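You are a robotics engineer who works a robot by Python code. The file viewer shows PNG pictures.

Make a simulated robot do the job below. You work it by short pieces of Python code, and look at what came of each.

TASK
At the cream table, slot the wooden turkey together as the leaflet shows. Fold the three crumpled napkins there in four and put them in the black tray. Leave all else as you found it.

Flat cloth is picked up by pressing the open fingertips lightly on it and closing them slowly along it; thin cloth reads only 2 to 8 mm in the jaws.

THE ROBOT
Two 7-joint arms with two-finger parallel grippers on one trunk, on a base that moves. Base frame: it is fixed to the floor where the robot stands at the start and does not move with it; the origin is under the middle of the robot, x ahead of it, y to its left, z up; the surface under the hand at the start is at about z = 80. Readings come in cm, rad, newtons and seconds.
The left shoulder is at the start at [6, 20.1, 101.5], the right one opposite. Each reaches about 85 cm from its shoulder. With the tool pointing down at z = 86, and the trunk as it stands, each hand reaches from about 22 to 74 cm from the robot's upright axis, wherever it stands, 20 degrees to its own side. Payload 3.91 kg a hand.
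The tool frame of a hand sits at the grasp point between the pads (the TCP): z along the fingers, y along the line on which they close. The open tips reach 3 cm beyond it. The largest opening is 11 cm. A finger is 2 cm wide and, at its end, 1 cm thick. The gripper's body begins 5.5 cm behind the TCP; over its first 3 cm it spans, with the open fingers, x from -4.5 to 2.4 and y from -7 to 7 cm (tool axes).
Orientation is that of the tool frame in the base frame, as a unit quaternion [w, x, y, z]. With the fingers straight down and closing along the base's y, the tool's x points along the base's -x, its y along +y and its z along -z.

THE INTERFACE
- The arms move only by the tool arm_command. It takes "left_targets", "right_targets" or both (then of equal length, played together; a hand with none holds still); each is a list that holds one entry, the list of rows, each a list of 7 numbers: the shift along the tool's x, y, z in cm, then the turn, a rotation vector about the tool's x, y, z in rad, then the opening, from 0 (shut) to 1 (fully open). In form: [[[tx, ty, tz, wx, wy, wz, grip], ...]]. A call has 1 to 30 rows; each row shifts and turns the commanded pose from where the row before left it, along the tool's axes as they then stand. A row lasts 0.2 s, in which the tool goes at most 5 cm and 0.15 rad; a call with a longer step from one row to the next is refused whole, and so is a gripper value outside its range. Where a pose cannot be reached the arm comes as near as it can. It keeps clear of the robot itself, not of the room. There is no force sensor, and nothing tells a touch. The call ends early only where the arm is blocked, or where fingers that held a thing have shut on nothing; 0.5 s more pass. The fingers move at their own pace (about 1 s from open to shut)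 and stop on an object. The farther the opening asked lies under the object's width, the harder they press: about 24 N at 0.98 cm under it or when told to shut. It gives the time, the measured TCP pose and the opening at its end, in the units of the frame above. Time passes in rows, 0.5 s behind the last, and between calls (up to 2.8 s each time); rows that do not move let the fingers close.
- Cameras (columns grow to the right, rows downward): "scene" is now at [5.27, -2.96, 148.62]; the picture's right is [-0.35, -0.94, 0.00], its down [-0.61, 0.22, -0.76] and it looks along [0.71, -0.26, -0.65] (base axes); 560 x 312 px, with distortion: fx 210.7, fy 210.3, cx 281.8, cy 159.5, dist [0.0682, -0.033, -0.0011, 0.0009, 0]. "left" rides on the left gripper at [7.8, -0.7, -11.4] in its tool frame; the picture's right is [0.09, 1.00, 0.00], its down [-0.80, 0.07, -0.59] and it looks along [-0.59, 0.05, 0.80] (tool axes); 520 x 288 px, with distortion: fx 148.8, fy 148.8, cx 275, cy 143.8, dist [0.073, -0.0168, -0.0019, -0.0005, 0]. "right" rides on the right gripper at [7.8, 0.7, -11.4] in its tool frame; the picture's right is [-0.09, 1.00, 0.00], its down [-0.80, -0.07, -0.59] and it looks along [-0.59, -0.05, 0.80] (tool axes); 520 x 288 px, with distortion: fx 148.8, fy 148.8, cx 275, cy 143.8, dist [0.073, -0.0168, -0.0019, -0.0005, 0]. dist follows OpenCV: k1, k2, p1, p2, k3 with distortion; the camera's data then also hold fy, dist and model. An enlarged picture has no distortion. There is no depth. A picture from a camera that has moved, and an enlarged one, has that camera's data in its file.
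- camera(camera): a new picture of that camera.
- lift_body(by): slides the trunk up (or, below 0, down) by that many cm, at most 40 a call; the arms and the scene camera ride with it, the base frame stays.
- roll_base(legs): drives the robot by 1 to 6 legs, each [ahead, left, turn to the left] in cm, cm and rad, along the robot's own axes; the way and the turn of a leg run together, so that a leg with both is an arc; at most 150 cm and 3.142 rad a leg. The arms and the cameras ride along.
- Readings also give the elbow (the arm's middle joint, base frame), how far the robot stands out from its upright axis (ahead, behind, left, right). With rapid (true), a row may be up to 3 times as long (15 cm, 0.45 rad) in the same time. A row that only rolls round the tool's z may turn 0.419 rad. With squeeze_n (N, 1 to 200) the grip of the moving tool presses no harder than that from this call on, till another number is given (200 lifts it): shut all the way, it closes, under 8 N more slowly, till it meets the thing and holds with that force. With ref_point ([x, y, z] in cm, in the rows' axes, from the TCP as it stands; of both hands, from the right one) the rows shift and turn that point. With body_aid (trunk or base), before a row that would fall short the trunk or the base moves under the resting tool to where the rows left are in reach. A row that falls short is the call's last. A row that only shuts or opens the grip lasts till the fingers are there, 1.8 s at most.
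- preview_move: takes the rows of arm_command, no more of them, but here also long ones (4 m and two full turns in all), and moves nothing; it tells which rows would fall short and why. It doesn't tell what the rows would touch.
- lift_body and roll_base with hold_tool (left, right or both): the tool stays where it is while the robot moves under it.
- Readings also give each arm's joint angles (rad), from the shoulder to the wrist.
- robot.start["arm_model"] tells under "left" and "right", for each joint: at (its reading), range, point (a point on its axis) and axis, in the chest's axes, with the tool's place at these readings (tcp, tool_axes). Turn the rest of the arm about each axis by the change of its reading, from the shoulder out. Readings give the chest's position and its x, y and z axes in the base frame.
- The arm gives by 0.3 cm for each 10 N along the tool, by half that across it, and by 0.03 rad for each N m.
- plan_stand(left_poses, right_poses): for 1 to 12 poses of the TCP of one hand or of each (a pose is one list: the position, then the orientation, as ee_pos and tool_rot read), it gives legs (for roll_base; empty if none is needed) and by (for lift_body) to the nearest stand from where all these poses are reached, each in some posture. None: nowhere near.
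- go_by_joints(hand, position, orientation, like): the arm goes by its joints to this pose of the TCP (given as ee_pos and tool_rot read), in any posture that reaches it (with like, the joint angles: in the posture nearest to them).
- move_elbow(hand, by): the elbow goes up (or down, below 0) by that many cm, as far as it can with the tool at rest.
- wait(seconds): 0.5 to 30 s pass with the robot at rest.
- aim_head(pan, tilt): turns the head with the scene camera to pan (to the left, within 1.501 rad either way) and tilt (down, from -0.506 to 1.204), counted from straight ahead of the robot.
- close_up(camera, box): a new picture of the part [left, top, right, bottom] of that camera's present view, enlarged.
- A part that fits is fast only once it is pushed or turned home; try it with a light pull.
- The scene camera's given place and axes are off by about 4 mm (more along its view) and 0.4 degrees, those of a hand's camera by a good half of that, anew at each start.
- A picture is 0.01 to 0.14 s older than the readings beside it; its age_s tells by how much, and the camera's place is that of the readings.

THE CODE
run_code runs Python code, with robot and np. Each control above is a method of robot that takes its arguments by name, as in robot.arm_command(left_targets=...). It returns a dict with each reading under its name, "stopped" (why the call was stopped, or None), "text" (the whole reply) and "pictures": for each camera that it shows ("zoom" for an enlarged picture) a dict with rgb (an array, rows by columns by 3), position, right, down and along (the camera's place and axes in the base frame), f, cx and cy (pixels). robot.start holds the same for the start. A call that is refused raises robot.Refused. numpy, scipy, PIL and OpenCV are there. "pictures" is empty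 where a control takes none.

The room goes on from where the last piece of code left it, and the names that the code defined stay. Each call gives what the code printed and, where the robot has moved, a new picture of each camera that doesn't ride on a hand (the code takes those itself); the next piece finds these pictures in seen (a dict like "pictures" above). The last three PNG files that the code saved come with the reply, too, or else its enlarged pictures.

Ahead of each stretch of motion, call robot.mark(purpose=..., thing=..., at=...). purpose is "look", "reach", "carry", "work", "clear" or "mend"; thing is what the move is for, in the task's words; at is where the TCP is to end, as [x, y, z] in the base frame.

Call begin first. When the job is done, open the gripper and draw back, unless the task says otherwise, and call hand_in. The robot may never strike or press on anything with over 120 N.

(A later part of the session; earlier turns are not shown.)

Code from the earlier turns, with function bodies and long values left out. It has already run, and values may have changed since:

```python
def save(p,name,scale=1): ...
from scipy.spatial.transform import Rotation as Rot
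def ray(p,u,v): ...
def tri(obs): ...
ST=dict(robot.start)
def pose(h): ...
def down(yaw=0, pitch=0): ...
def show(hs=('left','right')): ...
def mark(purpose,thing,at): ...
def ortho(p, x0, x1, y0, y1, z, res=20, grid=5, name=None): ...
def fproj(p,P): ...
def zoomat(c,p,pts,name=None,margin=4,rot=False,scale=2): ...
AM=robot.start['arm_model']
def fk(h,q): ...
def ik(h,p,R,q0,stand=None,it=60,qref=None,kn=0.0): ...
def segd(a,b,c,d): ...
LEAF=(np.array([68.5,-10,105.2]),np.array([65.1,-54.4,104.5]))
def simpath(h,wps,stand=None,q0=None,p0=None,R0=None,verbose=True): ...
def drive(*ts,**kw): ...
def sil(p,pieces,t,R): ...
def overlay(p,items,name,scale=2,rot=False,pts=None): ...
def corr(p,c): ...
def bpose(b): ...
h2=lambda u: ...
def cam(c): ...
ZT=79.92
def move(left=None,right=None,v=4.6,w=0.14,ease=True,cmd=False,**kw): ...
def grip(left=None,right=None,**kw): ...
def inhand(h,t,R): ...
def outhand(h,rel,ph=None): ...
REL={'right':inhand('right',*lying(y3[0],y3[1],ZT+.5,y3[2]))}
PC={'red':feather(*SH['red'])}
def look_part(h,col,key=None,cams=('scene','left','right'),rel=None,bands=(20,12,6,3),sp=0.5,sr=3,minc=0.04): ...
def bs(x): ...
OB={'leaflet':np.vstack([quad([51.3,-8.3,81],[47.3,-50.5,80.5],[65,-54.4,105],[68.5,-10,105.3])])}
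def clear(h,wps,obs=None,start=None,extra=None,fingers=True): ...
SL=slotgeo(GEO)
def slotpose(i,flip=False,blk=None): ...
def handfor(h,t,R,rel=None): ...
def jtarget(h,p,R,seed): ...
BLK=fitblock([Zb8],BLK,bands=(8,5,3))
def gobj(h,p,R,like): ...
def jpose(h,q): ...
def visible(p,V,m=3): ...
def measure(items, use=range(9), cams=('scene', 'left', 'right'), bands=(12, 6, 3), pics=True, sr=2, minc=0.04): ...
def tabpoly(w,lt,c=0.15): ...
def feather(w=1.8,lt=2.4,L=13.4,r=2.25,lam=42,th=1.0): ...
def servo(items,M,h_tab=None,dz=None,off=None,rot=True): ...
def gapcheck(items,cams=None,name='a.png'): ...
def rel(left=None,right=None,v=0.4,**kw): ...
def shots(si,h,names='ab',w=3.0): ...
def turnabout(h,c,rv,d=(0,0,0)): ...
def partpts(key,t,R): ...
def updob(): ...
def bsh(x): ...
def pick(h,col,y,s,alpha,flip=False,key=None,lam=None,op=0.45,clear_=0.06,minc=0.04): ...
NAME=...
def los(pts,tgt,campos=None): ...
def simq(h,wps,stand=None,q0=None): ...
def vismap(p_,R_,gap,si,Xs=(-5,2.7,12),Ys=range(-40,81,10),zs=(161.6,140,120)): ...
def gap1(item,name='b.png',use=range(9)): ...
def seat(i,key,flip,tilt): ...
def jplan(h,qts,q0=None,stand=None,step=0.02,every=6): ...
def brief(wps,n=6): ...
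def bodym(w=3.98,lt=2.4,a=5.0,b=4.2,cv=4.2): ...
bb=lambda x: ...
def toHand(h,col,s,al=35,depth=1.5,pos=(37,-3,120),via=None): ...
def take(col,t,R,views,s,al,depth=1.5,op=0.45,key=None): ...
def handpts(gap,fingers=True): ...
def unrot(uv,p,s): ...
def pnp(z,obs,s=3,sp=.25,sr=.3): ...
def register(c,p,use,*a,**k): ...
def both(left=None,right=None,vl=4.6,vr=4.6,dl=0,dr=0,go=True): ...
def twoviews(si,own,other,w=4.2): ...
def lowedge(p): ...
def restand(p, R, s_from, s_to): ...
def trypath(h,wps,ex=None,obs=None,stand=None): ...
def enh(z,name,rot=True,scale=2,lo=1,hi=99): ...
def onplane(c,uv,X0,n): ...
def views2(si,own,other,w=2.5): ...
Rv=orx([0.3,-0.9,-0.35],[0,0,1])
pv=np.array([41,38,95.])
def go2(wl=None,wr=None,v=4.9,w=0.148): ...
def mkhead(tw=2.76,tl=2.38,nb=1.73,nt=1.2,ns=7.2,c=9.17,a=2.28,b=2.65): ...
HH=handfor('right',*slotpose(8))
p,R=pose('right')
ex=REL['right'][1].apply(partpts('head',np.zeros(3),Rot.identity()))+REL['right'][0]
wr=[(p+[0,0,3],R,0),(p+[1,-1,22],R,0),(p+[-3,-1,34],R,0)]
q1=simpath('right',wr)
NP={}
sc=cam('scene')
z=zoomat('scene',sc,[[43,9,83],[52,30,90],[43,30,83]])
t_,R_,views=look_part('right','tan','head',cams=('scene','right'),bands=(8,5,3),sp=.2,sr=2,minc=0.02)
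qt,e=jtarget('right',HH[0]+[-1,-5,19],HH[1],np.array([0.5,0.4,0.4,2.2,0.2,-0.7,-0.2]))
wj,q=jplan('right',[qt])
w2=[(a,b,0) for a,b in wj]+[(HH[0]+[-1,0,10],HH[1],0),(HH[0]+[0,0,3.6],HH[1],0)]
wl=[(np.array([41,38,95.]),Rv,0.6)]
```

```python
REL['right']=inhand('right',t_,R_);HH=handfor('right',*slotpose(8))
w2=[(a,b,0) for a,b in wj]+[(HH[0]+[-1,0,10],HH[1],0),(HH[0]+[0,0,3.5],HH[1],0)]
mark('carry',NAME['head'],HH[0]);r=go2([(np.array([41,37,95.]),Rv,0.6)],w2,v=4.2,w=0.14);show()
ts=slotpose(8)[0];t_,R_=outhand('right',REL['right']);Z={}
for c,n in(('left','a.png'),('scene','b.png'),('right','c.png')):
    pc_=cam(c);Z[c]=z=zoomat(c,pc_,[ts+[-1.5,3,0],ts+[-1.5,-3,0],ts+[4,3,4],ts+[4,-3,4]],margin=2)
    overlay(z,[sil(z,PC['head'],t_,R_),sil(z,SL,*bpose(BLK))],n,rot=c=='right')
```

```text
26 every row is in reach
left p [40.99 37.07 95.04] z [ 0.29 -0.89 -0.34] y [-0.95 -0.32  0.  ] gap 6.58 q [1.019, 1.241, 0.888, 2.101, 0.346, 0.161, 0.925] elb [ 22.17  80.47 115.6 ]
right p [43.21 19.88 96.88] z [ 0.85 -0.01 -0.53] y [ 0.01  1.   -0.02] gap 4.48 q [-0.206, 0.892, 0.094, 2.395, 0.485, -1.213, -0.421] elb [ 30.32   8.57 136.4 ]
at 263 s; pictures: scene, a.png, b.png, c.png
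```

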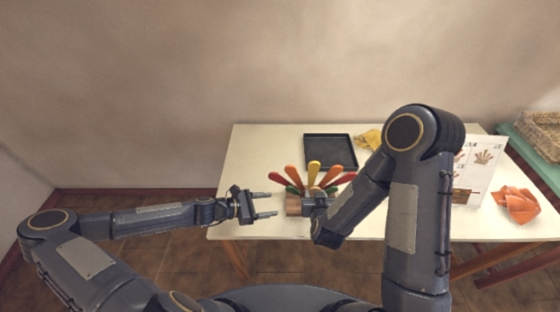

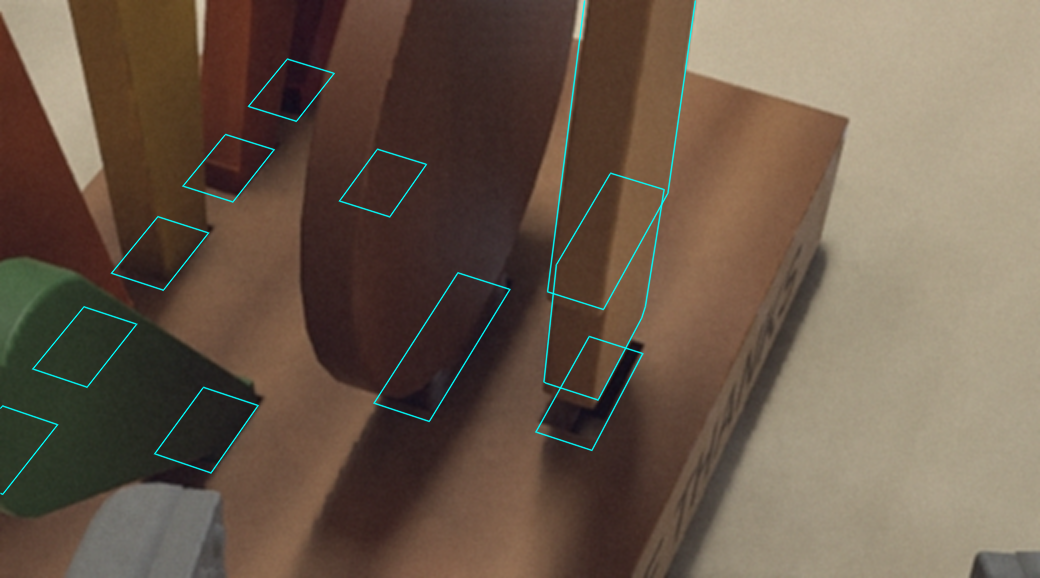

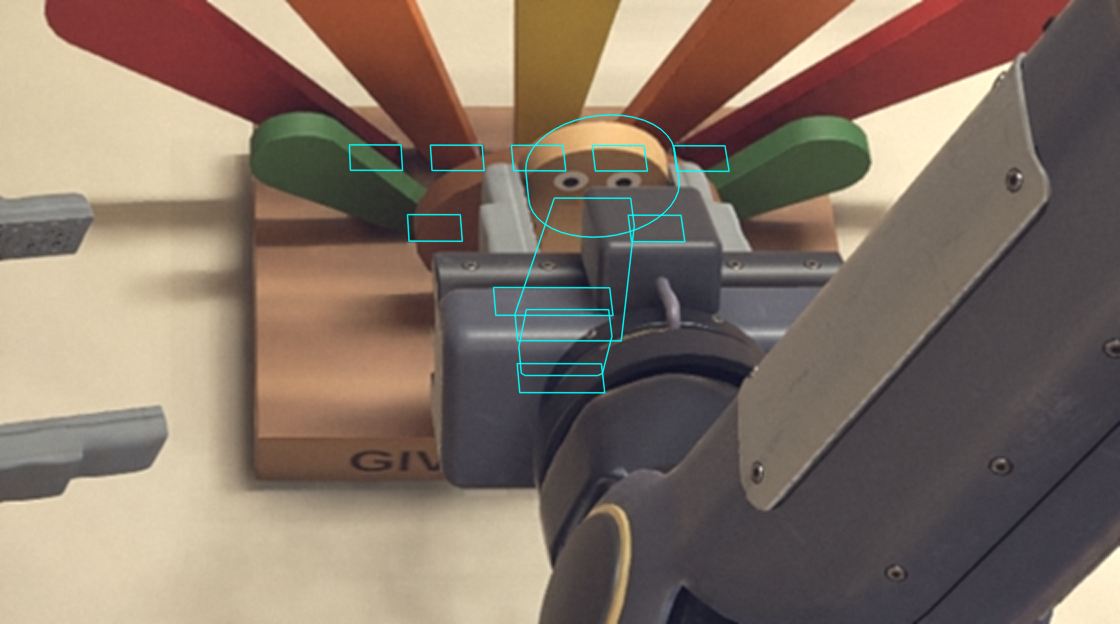

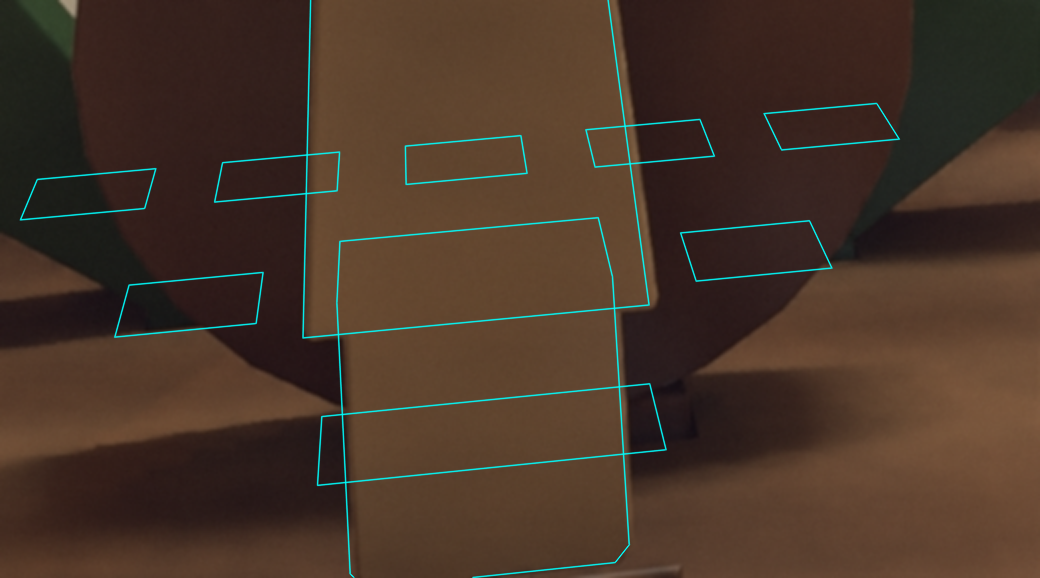

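```python
pc_=cam('left');zl=zoomat('left',pc_,[ts+[-2,2,0],ts+[-2,-2,0],ts+[4,2,2],ts+[4,-2,2]],margin=1);enh(zl,'a.png',rot=False)
zr=Z['right'];enh(zr,'b.png')
```

```text
at 263 s; pictures: a.png, b.png
```

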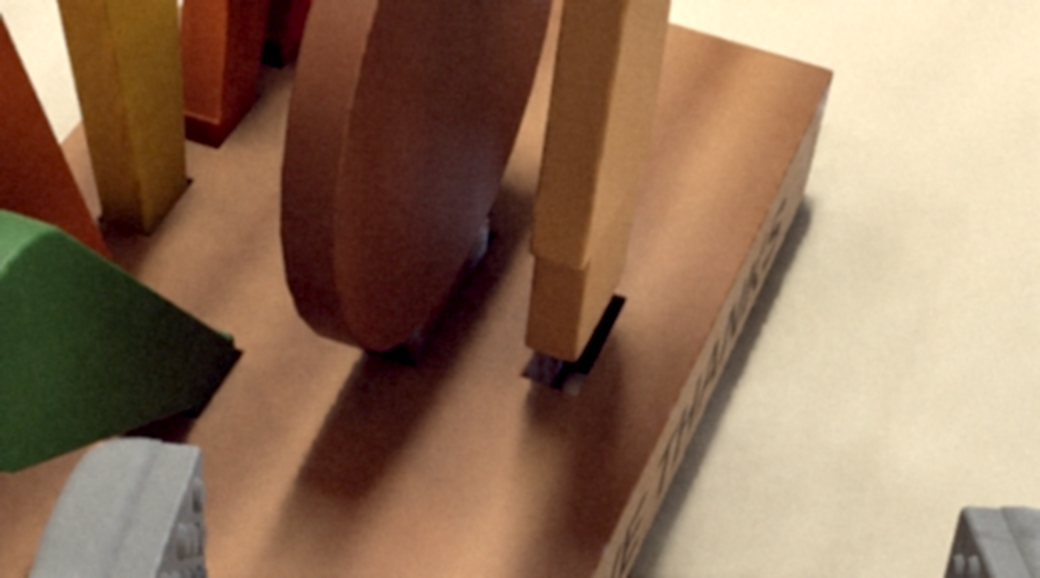

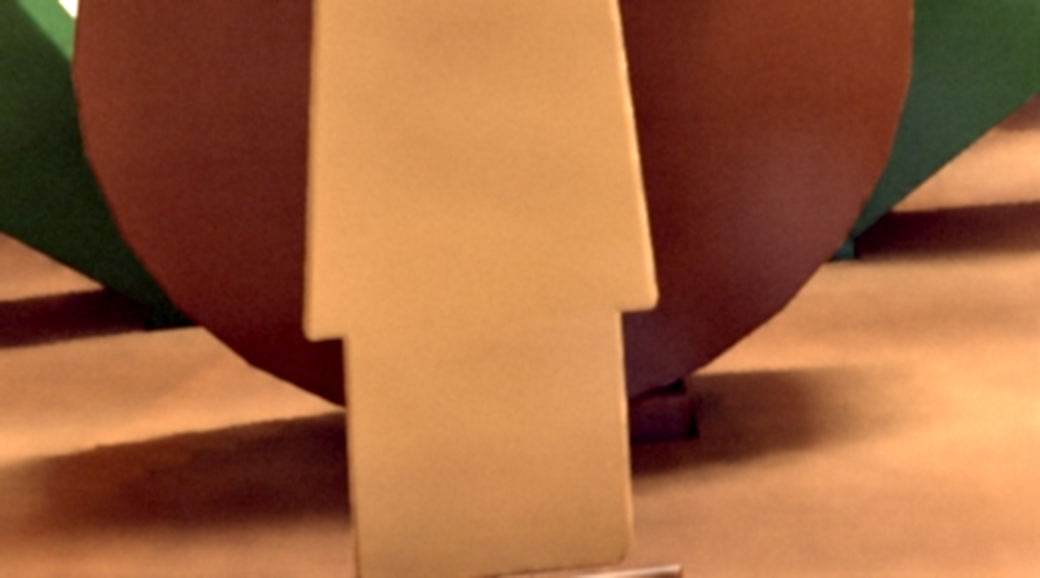

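```python
fl=lambda uv:(1039-uv[0],575-uv[1]) if zl['rgb'].shape[0]==288 else (zl['rgb'].shape[1]*2-1-uv[0],zl['rgb'].shape[0]*2-1-uv[1])
print(zl['rgb'].shape,zr['rgb'].shape)
xl=pnp(zl,[(i,k,fl(uv)) for i,k,uv in [(8,2,(522,374)),(8,3,(579,393)),(8,0,(626,297)),(7,3,(415,364)),(5,0,(243,352)),(2,0,(193,181)),(2,3,(147,236)),(3,3,(219,147))]],s=2)
xr=pnp(zr,[(7,0,(699,437)),(8,1,(682,566)),(6,0,(858,258)),(5,3,(144,331))],s=2)
cl_,cr_=corr(zl,xl),corr(zr,xr);RB=bpose(BLK)[1]
X,e=tri([(cl_,*h2((585,269))),(cr_,*unrot((306,339),zr,2))]);print(RB.inv().apply(X-ts),e)
n=RB.apply([1,0,0]);n2=RB.apply([0,1,0])
for uv in ((306,339),(657,307),(343,339),(621,312),(357,572),(633,545)): print(uv,RB.inv().apply(onplane(cr_,unrot(uv,zr,2),X,n)-ts))
for uv in ((526,346),(575,361)): print(uv,RB.inv().apply(onplane(cl_,h2(uv),X-0.35*n2,n2)-ts))
```

```text
(289, 520, 3) (289, 520, 3)
pnp [-0.02  0.27 -0.24  0.01 -0.17  0.32] 0.4976693082244327
pnp [ 0.45 -0.26 -0.26 -0.61 -0.26  0.18] 0.6437552412493838
[-0.61  2.25  3.43] [np.float64(0.7958022582826754), np.float64(1.5814541190757512)]
(306, 339) [-0.61  2.27  3.41]
(657, 307) [-0.61 -1.25  3.37]
(343, 339) [-0.61  1.9   3.37]
(621, 312) [-0.61 -0.88  3.36]
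(357, 572) [-0.61  1.89  1.22]
(633, 545) [-0.61 -0.84  1.18]
(526, 346) [0.39 1.9  1.13]
(575, 361) [-0.54  1.9   1.14]
at 263 s; pictures: none, as the robot has not moved
```

```python
mark('work',NAME['head'],HH[0]);rel(right=[0.08,-0.48,-0.8],v=0.35)
pc_=cam('left');zl=zoomat('left',pc_,[ts+[-2,2,0],ts+[-2,-2,0],ts+[4,2,2],ts+[4,-2,2]],margin=1);enh(zl,'a.png',rot=False)
pc_=cam('right');zr=zoomat('right',pc_,[ts+[-1,3,0],ts+[-1,-3,0],ts+[3,3,3],ts+[3,-3,3]],margin=2);enh(zr,'b.png')
```

```text
right moved [ 0.05 -0.51 -0.78] turn [-0.04 -0.01 -0.15] gap 4.48
at 264 s; pictures: scene, a.png, b.png
```

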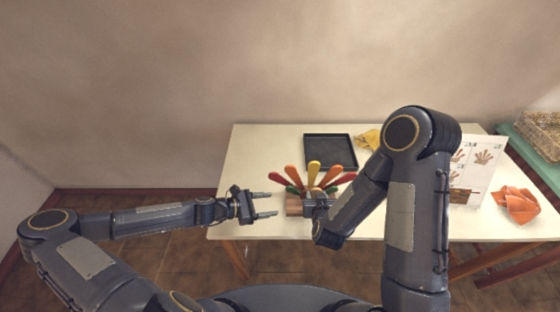

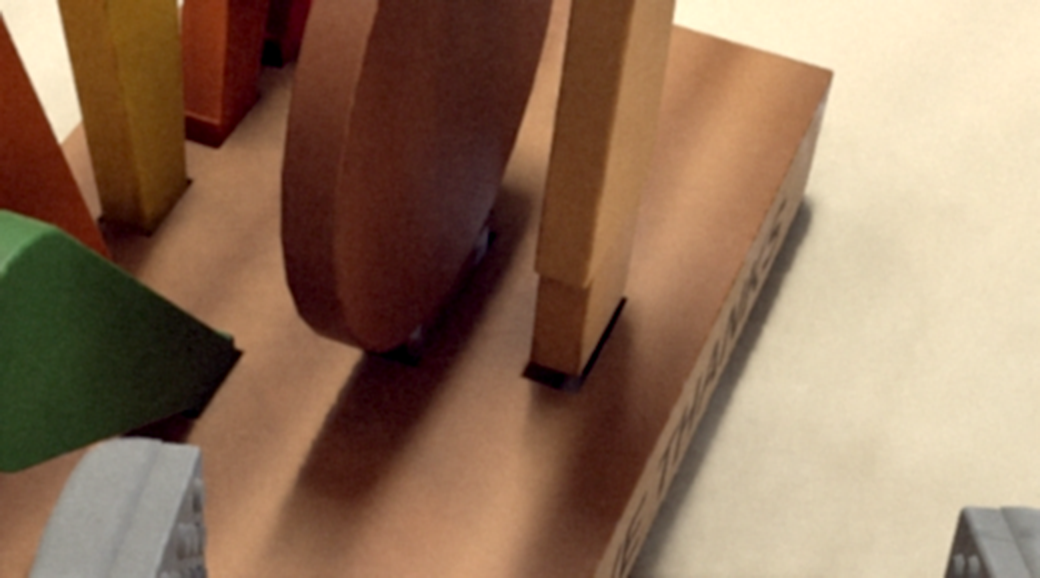

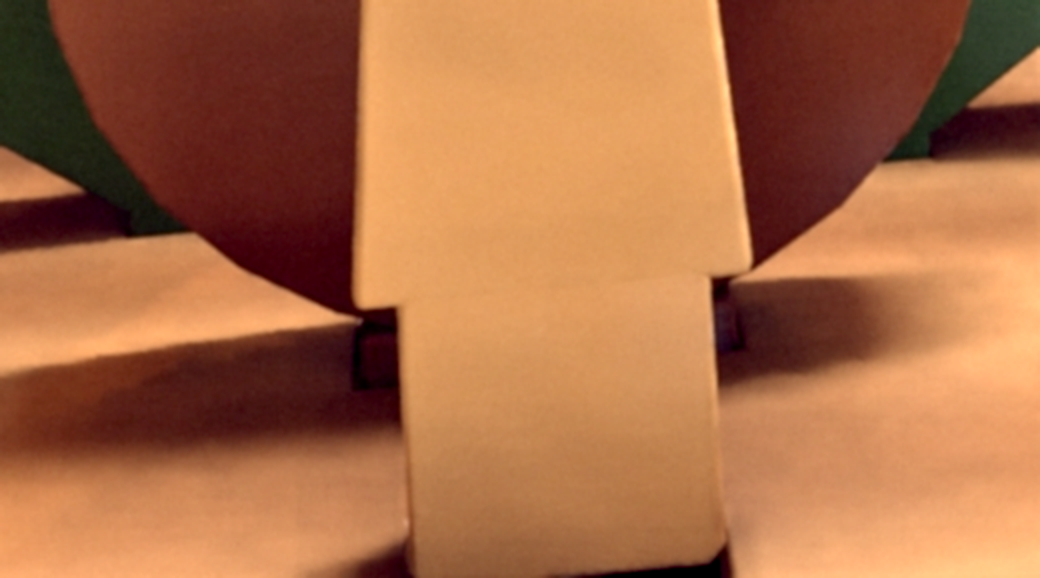

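```python
rel(right=[0.0,0.0,-0.75],v=0.25)
pc_=cam('left');zl=zoomat('left',pc_,[ts+[-2,2,0],ts+[-2,-2,0],ts+[4,2,2],ts+[4,-2,2]],margin=1);enh(zl,'a.png',rot=False)
pc_=cam('right');zr=zoomat('right',pc_,[ts+[-1,3,0],ts+[-1,-3,0],ts+[3,3,3],ts+[3,-3,3]],margin=2);enh(zr,'b.png')
```

```text
right moved [-0.04 -0.01 -0.72] turn [0.03 0.06 0.17] gap 4.48
at 266 s; pictures: scene, a.png, b.png
```

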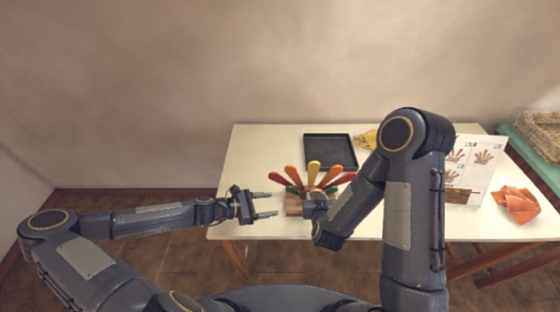

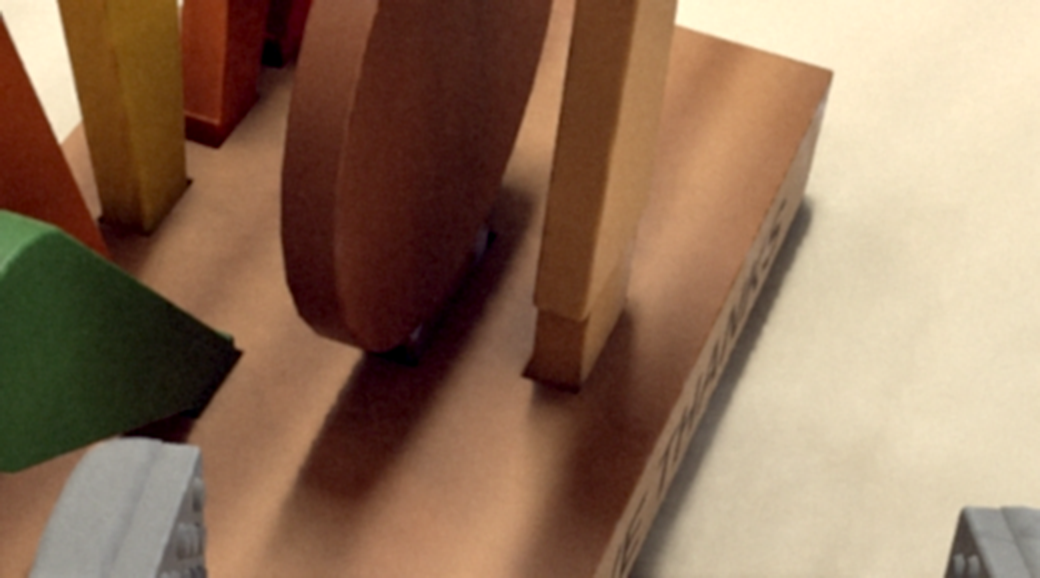

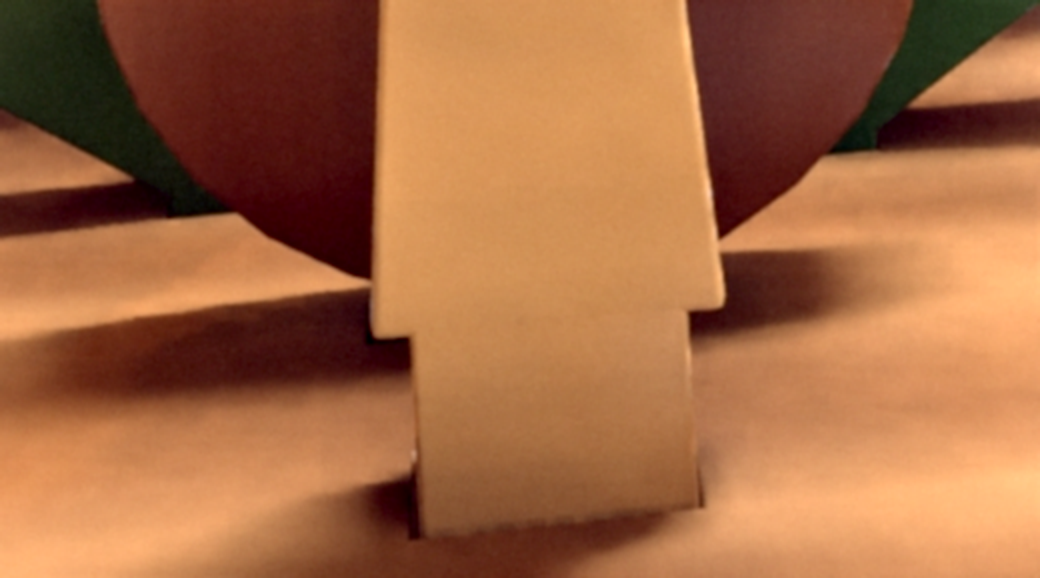

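```python
rel(right=[[0.05,0.0,-0.3],[0,0,-1.72]],v=0.4)
pc_=cam('left');zl=zoomat('left',pc_,[ts+[-2,2,0],ts+[-2,-2,0],ts+[4,2,2],ts+[4,-2,2]],margin=1);enh(zl,'a.png',rot=False)
pc_=cam('right');zr=zoomat('right',pc_,[ts+[-1,3,0],ts+[-1,-3,0],ts+[3,3,3],ts+[3,-3,3]],margin=2);enh(zr,'b.png')
```

```text
right off by [0.11 0.03 0.34]
right moved [ 0.16  0.03 -1.68] turn [-0.07 -0.69 -0.11] gap 4.48
at 267 s; pictures: scene, a.png, b.png
```

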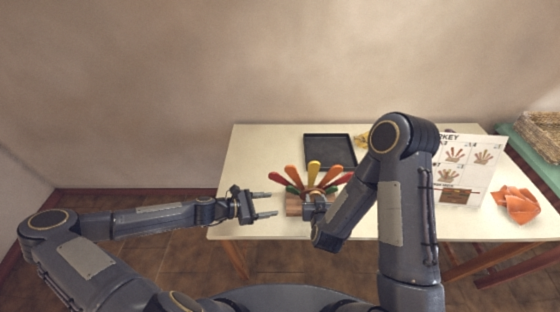

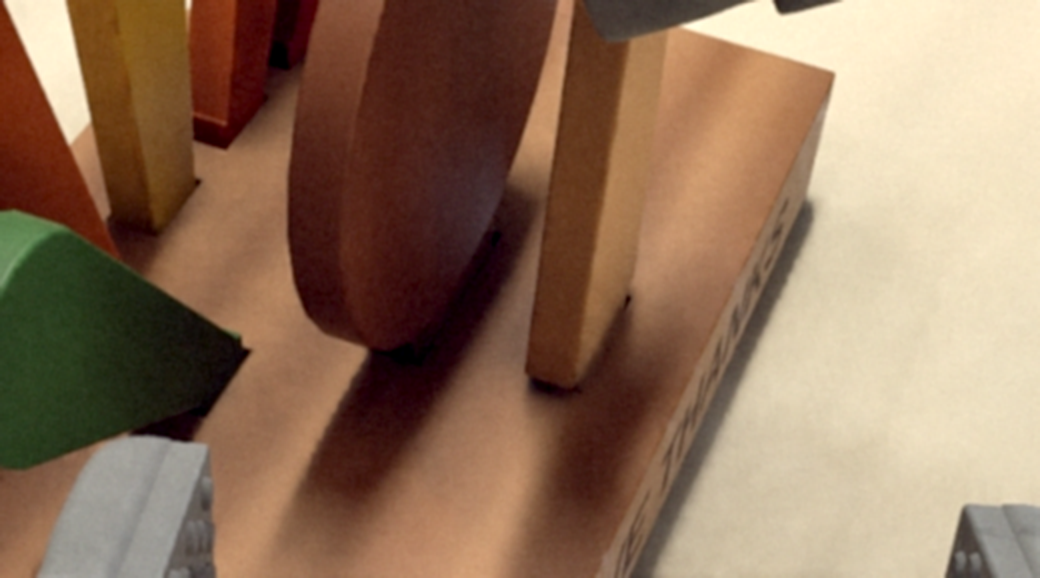

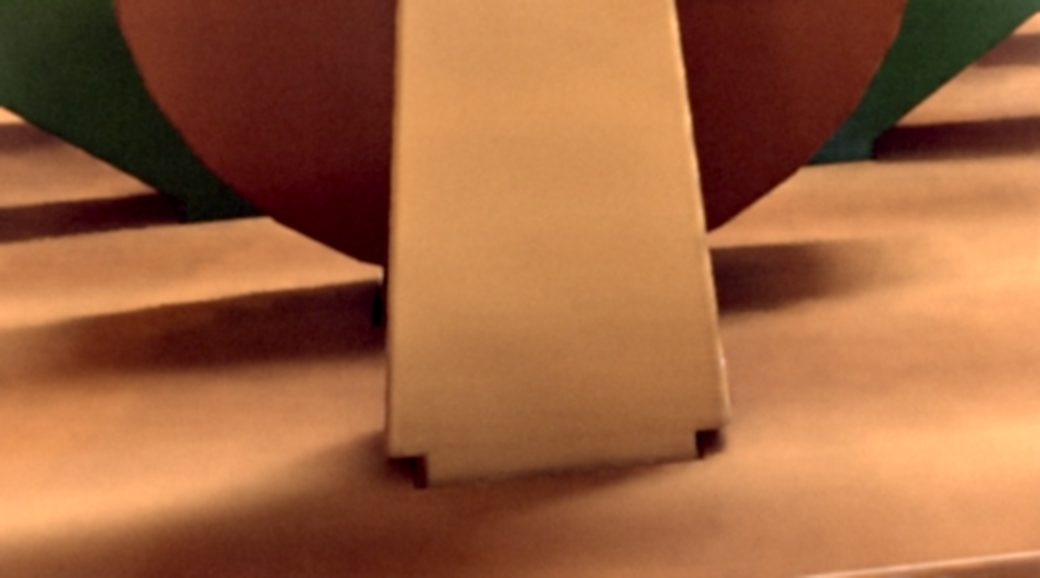

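```python
seat(8,'head',False,0)
pr,Rr_=pose('right');mark('clear',NAME['head'],pr+[-4,-4,16])
move(right=[(pr+[-0.05,0,-0.1],Rr_,0)]);grip(right=0.56)
pr,Rr_=pose('right')
wr=[(pr+[-2.6,0,1.7],Rr_,0.56),(pr+[-1,-8,19],Rr_,0.56)]
q0=simpath('right',wr)
qt,e=jtarget('right',np.array([46,4,114.]),down(20,15),np.array([0.4,0.3,0.4,1.8,0,0.7,0.]));print(qt,e)
wj,q=jplan('right',[qt],q0);brief(wj);print(q)
wr+=[(a,b,0.56) for a,b in wj];trypath('right',wr);clear('right',wr[1:],start=wr[0][:2])
ortho(NP['r0'],70,104,-34,0,ZT+1.5,res=25,grid=2,name='a.png');
```

```text
gaps 6.58 6.16
right [40.7 19.3 95. ] err 0.00 q [-0.2   1.    0.08  2.46  0.44 -1.36 -0.35] elb [ 33.  10. 134.] wr [ 23.  20. 106.] leaf 41.7 margin 0.19
right [ 42.3  11.3 112.3] err 0.00 q [-0.17  0.08  0.01  2.47  0.72 -0.54 -0.87] elb [  8.  -0. 146.] wr [ 25.  12. 123.] leaf 34.5 margin 0.12
[ 0.34  0.23  0.36  1.75 -0.4   0.96 -0.21] 2.930988785010413e-14
   [ 43.  13. 113.] [ 0.8  0.1 -0.5] [-0.5 -0.  -0.8]
   [ 45.  15. 113.] [ 0.8  0.2 -0.6] [-0.6 -0.1 -0.8]
   [ 47.  16. 114.] [ 0.7  0.3 -0.6] [-0.6 -0.1 -0.8]
   [ 47.  16. 114.] [ 0.6  0.4 -0.7] [-0.7 -0.2 -0.7]
   [ 47.  13. 114.] [ 0.4  0.3 -0.8] [-0.8 -0.3 -0.5]
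   [ 46.   8. 113.] [ 0.3  0.2 -0.9] [-0.9 -0.4 -0.3]
   [ 46.   4. 113.] [ 0.2  0.1 -1. ] [-0.9 -0.3 -0.2]
[-0.08  0.24 -0.14  1.75 -0.24  0.93 -0.34]
q [-0.09  0.24 -0.16  1.75 -0.24  0.93 -0.35] elb [ 13.   0. 146.] rows 15
{'leaflet': (np.float64(21.8), array([ 45.8,   4.5, 113. ]), array([-1. , -4.1,  3. ])), 'turkey': (np.float64(1.9), array([40.8, 18.9, 95.8]), array([-1. ,  3.1,  3. ])), 'block': (np.float64(10.3), array([40.8, 18.9, 95.8]), array([1. , 4.1, 3. ])), 'tray': (np.float64(27.4), array([40.8, 18.9, 95.8]), array([-1. , -3.1,  3. ])), 'wall': (np.float64(54.2), array([ 46.9,  15.9, 114. ]), array([-1. , -4.1,  3. ]))}
at 269 s; pictures: scene, a.png
```

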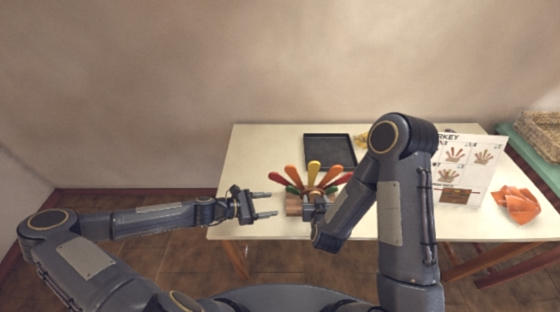

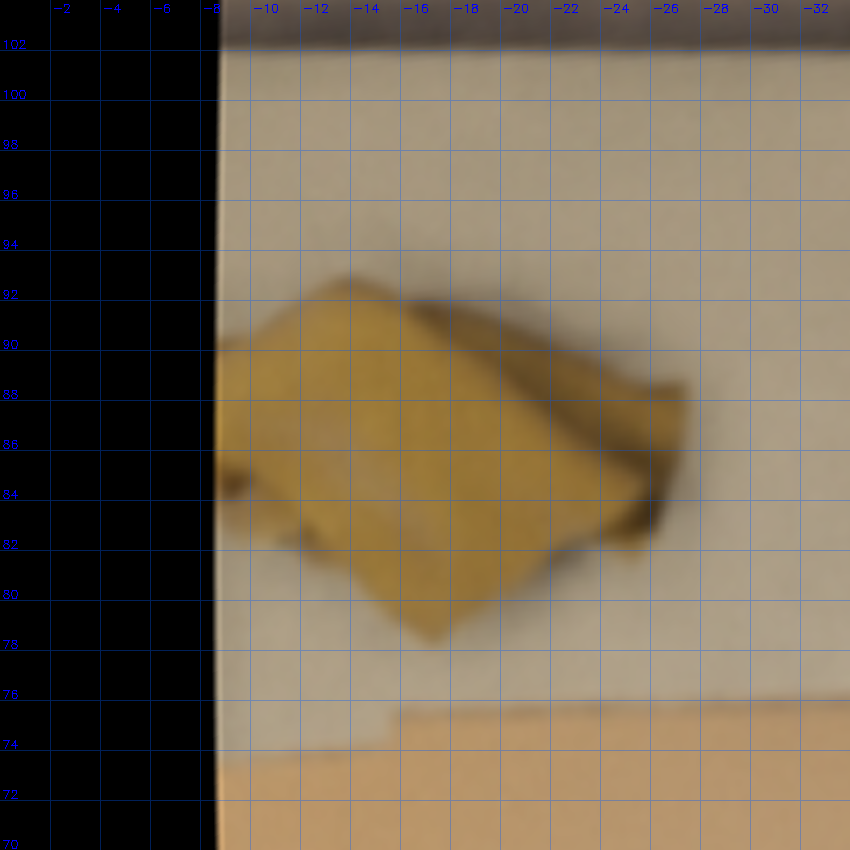

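```python
gy=np.array([80.5,-17.3,83.])
for pit in (0,15,25):
  Ry=down(-90,pit)
  for st in ((18,-8,-15),(20,-5,-10),(18,0,-20),(22,-10,0),(20,-15,-20)):
    S_=st+(114.5,)
    for seed in ([0.3,1.0,0.3,1.3,0,1,-1.],[0.8,1.1,0.8,1.3,-0.5,1,-1.]):
        q,e,er,pts=ik('left',gy,Ry,seed,S_,it=100,qref=np.array(seed),kn=0.05)
        print(pit,st,q,round(e+er,2),'elb',pts[3].round(0),'leaf %.1f %.1f'%(segd(pts[3],pts[5],*LEAF),segd(pts[5],gy,*LEAF)))
for h in AM: print(h,[np.round(a,1).tolist() for a in fk(h,np.zeros(7))[2]])
```

```text
0 (18, -8, -15) [-0.16  1.42 -0.02  0.86 -0.4   0.96 -0.91] 0.0 elb [ 60.  -2. 121.] leaf 6.7 12.6
0 (18, -8, -15) [ 0.03  1.46  0.44  0.86 -0.93  1.09 -0.72] 0.0 elb [ 62.   3. 118.] leaf 6.3 12.6
0 (20, -5, -10) [-0.29  1.52 -0.    0.73 -0.39  1.03 -0.88] 0.0 elb [ 60.  -0. 120.] leaf 6.0 12.6
0 (20, -5, -10) [-0.13  1.56  0.46  0.73 -0.91  1.14 -0.72] 0.0 elb [ 62.   4. 117.] leaf 5.9 12.6
0 (18, 0, -20) [-0.18  1.51 -0.03  0.67 -0.37  1.06 -0.85] 0.0 elb [ 60.   1. 119.] leaf 5.8 12.6
0 (18, 0, -20) [-0.03  1.54  0.44  0.67 -0.89  1.16 -0.7 ] 0.0 elb [ 62.   5. 116.] leaf 5.9 12.6
0 (22, -10, 0) [-0.39  1.53  0.02  0.78 -0.41  1.01 -0.93] 0.0 elb [ 59.  -1. 120.] leaf 6.2 12.6
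0 (22, -10, 0) [-0.22  1.58  0.48  0.78 -0.94  1.13 -0.76] 0.0 elb [ 61.   3. 117.] leaf 5.7 12.6
0 (20, -15, -20) [ 0.    1.19 -0.07  1.25 -0.42  0.74 -0.93] 0.0 elb [ 64.  -5. 126.] leaf 8.9 12.6
0 (20, -15, -20) [ 0.28  1.23  0.42  1.25 -1.    0.93 -0.64] 0.0 elb [ 66.   3. 122.] leaf 8.3 12.6
15 (18, -8, -15) [-0.01  1.34  0.11  1.   -0.3   0.76 -1.08] 0.0 elb [ 62.   4. 122.] leaf 7.7 12.4
15 (18, -8, -15) [ 0.19  1.4   0.54  1.   -0.85  0.88 -0.83] 0.0 elb [ 63.   9. 118.] leaf 8.2 12.4
15 (20, -5, -10) [-0.16  1.43  0.12  0.92 -0.3   0.79 -1.02] 0.0 elb [ 62.   5. 121.] leaf 7.7 12.4
15 (20, -5, -10) [ 0.02  1.49  0.54  0.92 -0.85  0.91 -0.79] 0.0 elb [ 63.  10. 117.] leaf 8.3 12.4
15 (18, 0, -20) [-0.06  1.4   0.09  0.88 -0.27  0.8  -0.98] 0.0 elb [ 62.   6. 121.] leaf 7.8 12.4
15 (18, 0, -20) [ 0.12  1.45  0.52  0.88 -0.83  0.9  -0.76] 0.0 elb [ 64.  10. 117.] leaf 8.6 12.4
15 (22, -10, 0) [-0.24  1.46  0.15  0.93 -0.32  0.8  -1.08] 0.0 elb [ 61.   4. 121.] leaf 7.3 12.4
15 (22, -10, 0) [-0.06  1.52  0.56  0.93 -0.87  0.92 -0.85] 0.0 elb [ 62.   9. 117.] leaf 7.9 12.4
15 (20, -15, -20) [ 0.2   1.14  0.1   1.33 -0.31  0.6  -1.15] 0.0 elb [ 64.   2. 126.] leaf 8.7 12.4
15 (20, -15, -20) [ 0.45  1.21  0.51  1.33 -0.89  0.74 -0.81] 0.0 elb [ 65.   8. 121.] leaf 9.0 12.4
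25 (18, -8, -15) [ 0.12  1.33  0.23  1.06 -0.23  0.67 -1.23] 0.0 elb [ 62.   8. 121.] leaf 9.3 12.6
25 (18, -8, -15) [ 0.3   1.41  0.62  1.06 -0.78  0.77 -0.95] 0.0 elb [ 63.  12. 116.] leaf 10.0 12.6
25 (20, -5, -10) [-0.04  1.41  0.23  0.99 -0.24  0.68 -1.16] 0.0 elb [ 62.   9. 120.] leaf 9.5 12.6
25 (20, -5, -10) [ 0.13  1.48  0.61  0.99 -0.79  0.78 -0.9 ] 0.0 elb [ 63.  13. 116.] leaf 10.3 12.6
25 (18, 0, -20) [ 0.06  1.37  0.2   0.97 -0.21  0.67 -1.12] 0.0 elb [ 63.   9. 120.] leaf 9.7 12.6
25 (18, 0, -20) [ 0.23  1.44  0.59  0.97 -0.77  0.76 -0.86] 0.0 elb [ 64.  14. 116.] leaf 10.5 12.6
25 (22, -10, 0) [-0.12  1.44  0.26  1.   -0.26  0.71 -1.22] 0.0 elb [ 61.   8. 120.] leaf 9.1 12.6
25 (22, -10, 0) [ 0.05  1.52  0.64  1.   -0.8   0.81 -0.96] 0.0 elb [ 62.  12. 116.] leaf 9.8 12.6
25 (20, -15, -20) [ 0.37  1.14  0.25  1.36 -0.25  0.55 -1.32] 0.0 elb [ 65.   6. 124.] leaf 9.8 12.6
25 (20, -15, -20) [ 0.57  1.23  0.61  1.36 -0.8   0.66 -0.97] 0.0 elb [ 65.  12. 119.] leaf 10.3 12.6
left [[5.9, 14.6, -15.1], [5.9, 20.1, 0.0], [5.8, 23.6, 9.6], [5.8, 31.7, 31.8], [5.8, 35.2, 41.2], [5.8, 42.4, 61.1], [5.7, 44.8, 67.7]]
right [[5.9, -14.6, -15.1], [5.9, -20.1, 0.0], [5.8, -23.6, 9.6], [5.8, -31.7, 31.8], [5.8, -35.2, 41.2], [5.8, -42.4, 61.1], [5.7, -44.8, 67.7]]
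at 269 s; pictures: none, as the robot has not moved
```

```python
SY=(18,-10,-15,114.5);Ry=down(-90,25)
tl_=restand([74,-9,116],Ry,SY,None);print(tl_[0])
pl,Rl_=pose('left')
wl=[(pl+[0,3,10],Rl_,0.6),(tl_[0],tl_[1],0.6)];q=trypath('left',wl);clear('left',wl)
simpath('left',[(gy+[0,1,12],Ry,0),(gy,Ry,0)],stand=SY,q0=q);
qt,e=jtarget('left',tl_[0],tl_[1],np.array([0.5,0.5,0.5,1.5,-0.5,1,-1.]));w0=[(pl+[0,3,12],Rl_,0.6)];q0=simpath('left',w0);wj,q=jplan('left',[qt],q0);brief(wj);print(qt,q)
wl2=w0+[(a,b,0.6) for a,b in wj];q=trypath('left',wl2);clear('left',wl2)
simpath('left',[(gy+[0,1,12],Ry,0),(gy,Ry,0)],stand=SY,q0=q);
```

```text
[ 53.3   46.16 116.11]
q [-0.74  1.37 -1.98  1.4   1.56  1.97  2.97] elb [ 30.  33. 129.] rows 26
{'leaflet': (np.float64(45.8), array([41. , 37.3, 96. ]), array([1. , 3.3, 3. ])), 'turkey': (np.float64(8.4), array([41. , 37.3, 96. ]), array([ 1. , -4.3,  3. ])), 'block': (np.float64(12.4), array([41. , 37.3, 96. ]), array([-1. , -3.3,  3. ])), 'tray': (np.float64(30.1), array([41. , 37.3, 96. ]), array([-1. , -4.3,  3. ])), 'wall': (np.float64(46.3), array([ 53.3,  46.2, 116.1]), array([-2.4,  5.8, -5.5]))}
left [ 80.5 -16.3  95. ] err 13.71 q [-0.59  1.51 -1.43  1.2   1.59  1.41  2.97] elb [ 52. -16. 123.] wr [ 80.  -8. 114.] leaf 8.6 margin 0.03
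left [ 80.5 -17.3  83. ] err 13.48 q [-0.47  1.64 -1.2   1.1   1.59  1.17  2.97] elb [ 54. -14. 118.] wr [ 80.  -9. 102.] leaf 3.3 margin 0.03
left [ 41.   40.1 107. ] err 0.00 q [1.09 0.83 1.09 2.18 0.5  0.35 1.13] elb [ 18.  80. 128.] wr [ 35.  58. 114.] leaf 55.6 margin 0.47
   [ 42.  40. 107.] [ 0.3 -0.9 -0.4] [-0.  -0.4  0.9]
   [ 43.  40. 107.] [ 0.2 -0.9 -0.4] [-0.5 -0.5  0.7]
   [ 45.  40. 107.] [ 0.1 -0.8 -0.5] [-0.8 -0.4  0.4]
   [ 47.  41. 107.] [ 0.1 -0.8 -0.6] [-1.  -0.2  0.1]
   [ 49.  42. 107.] [ 0.1 -0.7 -0.7] [-1.   0.1 -0.2]
   [ 50.  43. 108.] [ 0.  -0.6 -0.8] [-0.8  0.4 -0.3]
   [ 51.  44. 110.] [ 0.  -0.5 -0.9] [-0.6  0.7 -0.4]
   [ 52.  44. 112.] [-0.  -0.4 -0.9] [-0.3  0.9 -0.4]
   [ 51.  43. 113.] [-0.  -0.4 -0.9] [-0.2  0.9 -0.4]
[ 0.36  0.57  0.67  1.4  -0.32  1.17 -1.01] [ 0.52  0.87  1.18  1.4  -0.75  1.4  -0.74]
q [ 0.52  0.87  1.19  1.4  -0.75  1.41 -0.74] elb [ 28.  71. 131.] rows 28
{'leaflet': (np.float64(45.8), array([41. , 37.3, 96. ]), array([1. , 3.3, 3. ])), 'turkey': (np.float64(8.4), array([41. , 37.3, 96. ]), array([ 1. , -4.3,  3. ])), 'block': (np.float64(12.4), array([41. , 37.3, 96. ]), array([-1. , -3.3,  3. ])), 'tray': (np.float64(30.1), array([41. , 37.3, 96. ]), array([-1. , -4.3,  3. ])), 'wall': (np.float64(47.1), array([ 51.7,  44. , 112. ]), array([-2.4,  5.8, -8.5]))}
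left [ 80.5 -16.3  95. ] err 0.00 q [ 0.44  1.25  0.97  1.2  -1.01  1.04 -0.78] elb [ 61.  16. 120.] wr [ 81.  -8. 114.] leaf 6.6 margin 0.68
left [ 80.5 -17.3  83. ] err 0.00 q [ 0.44  1.48  0.88  1.1  -1.1   0.89 -0.85] elb [ 62.  14. 113.] wr [ 81.  -9. 102.] leaf 10.3 margin 0.58
at 269 s; pictures: none, as the robot has not moved
```

```python
tl_=restand([78,-11,115],Ry,SY,None)
qt,e=jtarget('left',tl_[0],tl_[1],np.array([0.4,0.6,0.6,1.3,-0.4,1.1,-1.]));w0=[(pl+[0,3,12],Rl_,0.6)];q0=simpath('left',w0);wj,q=jplan('left',[qt],q0)
wl=w0+[(a,b,0.6) for a,b in wj]+[(tl_[0],tl_[1],0.6)];q=trypath('left',wl)
mark('clear',NAME['head'],wr[-1][0]);r=go2(wl,wr);show()
sc=cam('scene');zoomat('scene',sc,[[43,2,83],[57,38,101],[43,38,83]],'a.png')
if r and not r['stopped']:
    mark('reach','yellow napkin',[78,-11,115]);drive(SY[:3]);show()
    pl_=cam('left');zy=zoomat('left',pl_,[[76,-4,80],[96,-30,85],[76,-30,80],[96,-4,85]],'b.png')
    sc=cam('scene');zs=zoomat('scene',sc,[[76,-4,80],[96,-30,85],[76,-30,80],[96,-4,85]],'c.png')
```

```text
left [ 41.   40.1 107. ] err 0.00 q [1.09 0.83 1.09 2.18 0.5  0.35 1.13] elb [ 18.  80. 128.] wr [ 35.  58. 114.] leaf 55.6 margin 0.47
q [ 0.48  0.89  1.15  1.21 -0.79  1.36 -0.78] elb [ 29.  70. 130.] rows 29
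27 every row is in reach
left p [ 57.62  45.13 115.14] z [ 0.11 -0.41 -0.91] y [0.97 0.25 0.  ] gap 6.58 q [0.478, 0.902, 1.164, 1.196, -0.805, 1.377, -0.784] elb [ 28.87  69.71 130.1 ]
right p [ 45.71   4.5  112.98] z [ 0.21  0.1  -0.97] y [-0.35  0.94  0.02] gap 6.16 q [-0.194, 0.25, -0.278, 1.747, -0.192, 0.93, -0.375] elb [ 12.78   1.25 145.9 ]
base [17.45 -9.97] -15.0 None
left p [ 77.81 -11.11 115.15] z [ 0.   -0.42 -0.91] y [1. 0. 0.] gap 6.58 q [0.478, 0.902, 1.164, 1.196, -0.803, 1.379, -0.782] elb [ 55.9   19.73 130.1 ]
right p [ 56.47 -47.65 112.97] z [ 0.23  0.05 -0.97] y [-0.11  0.99  0.02] gap 6.16 q [-0.192, 0.253, -0.278, 1.744, -0.192, 0.93, -0.377] elb [ 23.71 -42.69 145.9 ]
at 278 s; pictures: scene, a.png, b.png, c.png
```

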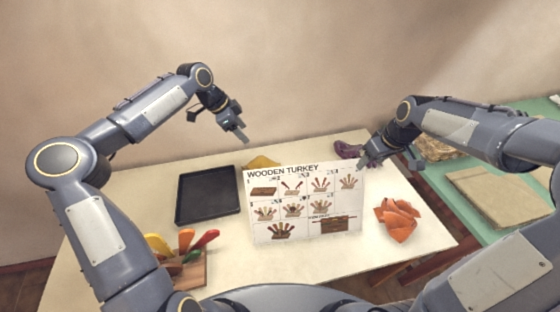

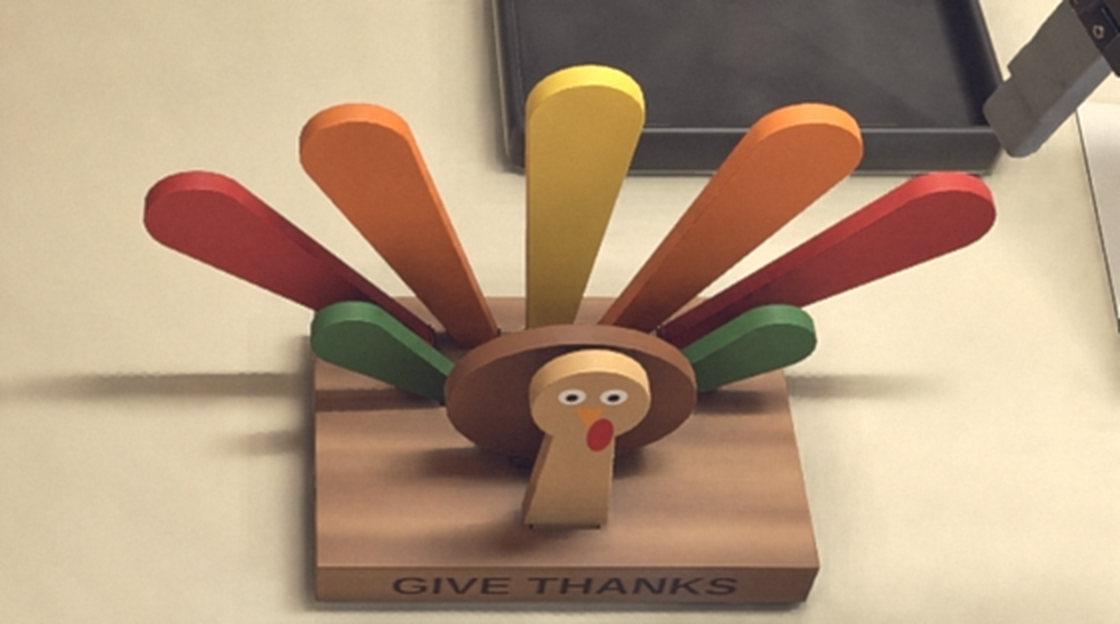

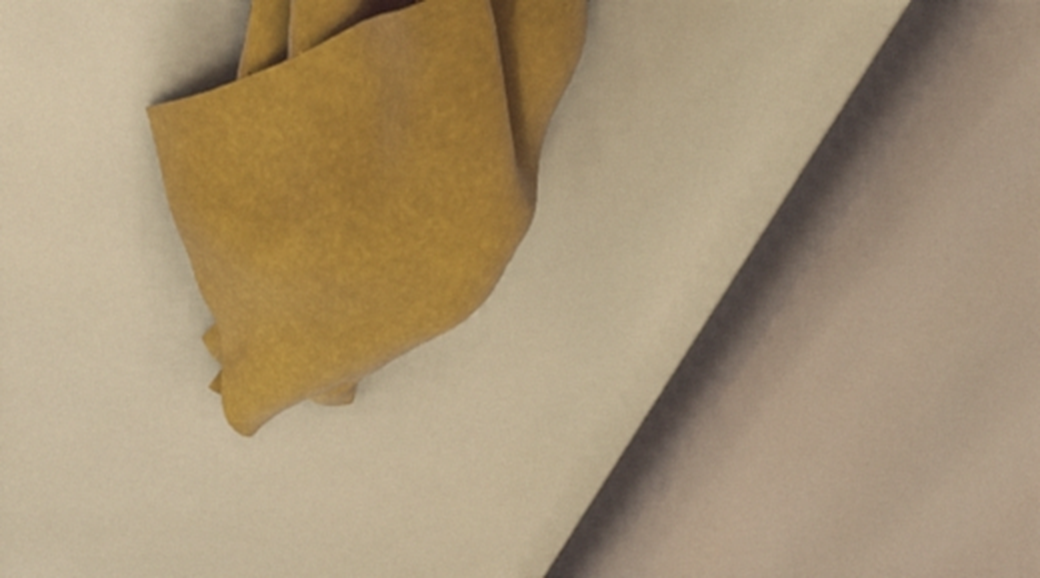

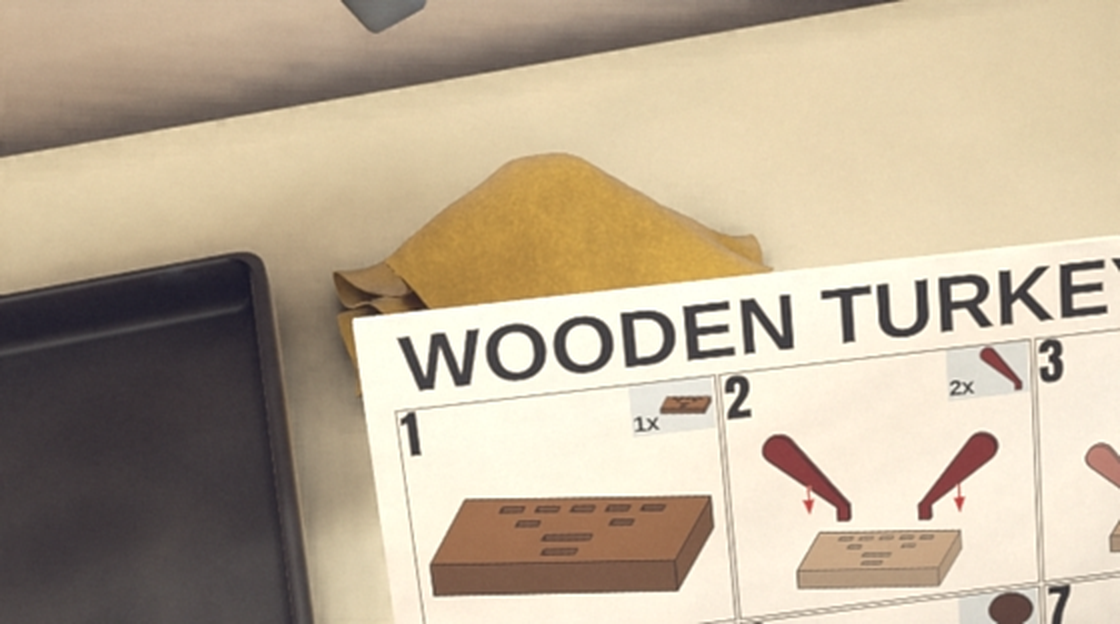

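```python
u0=fproj(NP['r0'],np.array([[78.25,-17.35,ZT+1.5]]))[0]
def tri2(obs):
    A=np.zeros((3,3));b=np.zeros(3);rs=[]
    for o,r in obs:
        r=r/np.linalg.norm(r);M=np.eye(3)-np.outer(r,r);A+=M;b+=M@o
    X=np.linalg.solve(A,b)
    return X,[round(float(np.linalg.norm(np.cross(X-o,r/np.linalg.norm(r)))),2) for o,r in obs]
def R2(p,u,v,s=2): return np.array(p['position']),ray(p,(u+.5)/s-.5,(v+.5)/s-.5)
def RP(p,P): o=np.array(p['position']);return o,np.array(P)-o
print(tri2([RP(NP['r0'],[78.25,-17.35,ZT+1.5]),R2(zy,147,107)]))
print(tri2([RP(NP['r0'],[84.7,-25.6,ZT+1.5]),R2(zy,247,436)]))
print(tri2([RP(NP['r0'],[88.7,-27.5,ZT+1.5]),R2(zy,354,403)]))
print(tri2([RP(NP['r0'],[93,-14,ZT+1.5]),R2(zy,535,205),R2(zs,555,153)]))
print(NP['r0']['position'],zy['position'])
save(pl_,'a.png',2)
```

```text
(array([ 78.41, -16.63,  80.26]), [0.07, 0.07])
(array([ 84.19, -26.69,  83.83]), [0.02, 0.02])
(array([ 89.18, -27.01,  80.29]), [0.15, 0.15])
(array([ 91.65, -17.15,  85.29]), [0.43, 0.99, 1.28])
[ 74.72 -47.83 130.5 ] [ 76.73   0.69 122.12]
at 278 s; pictures: a.png
```

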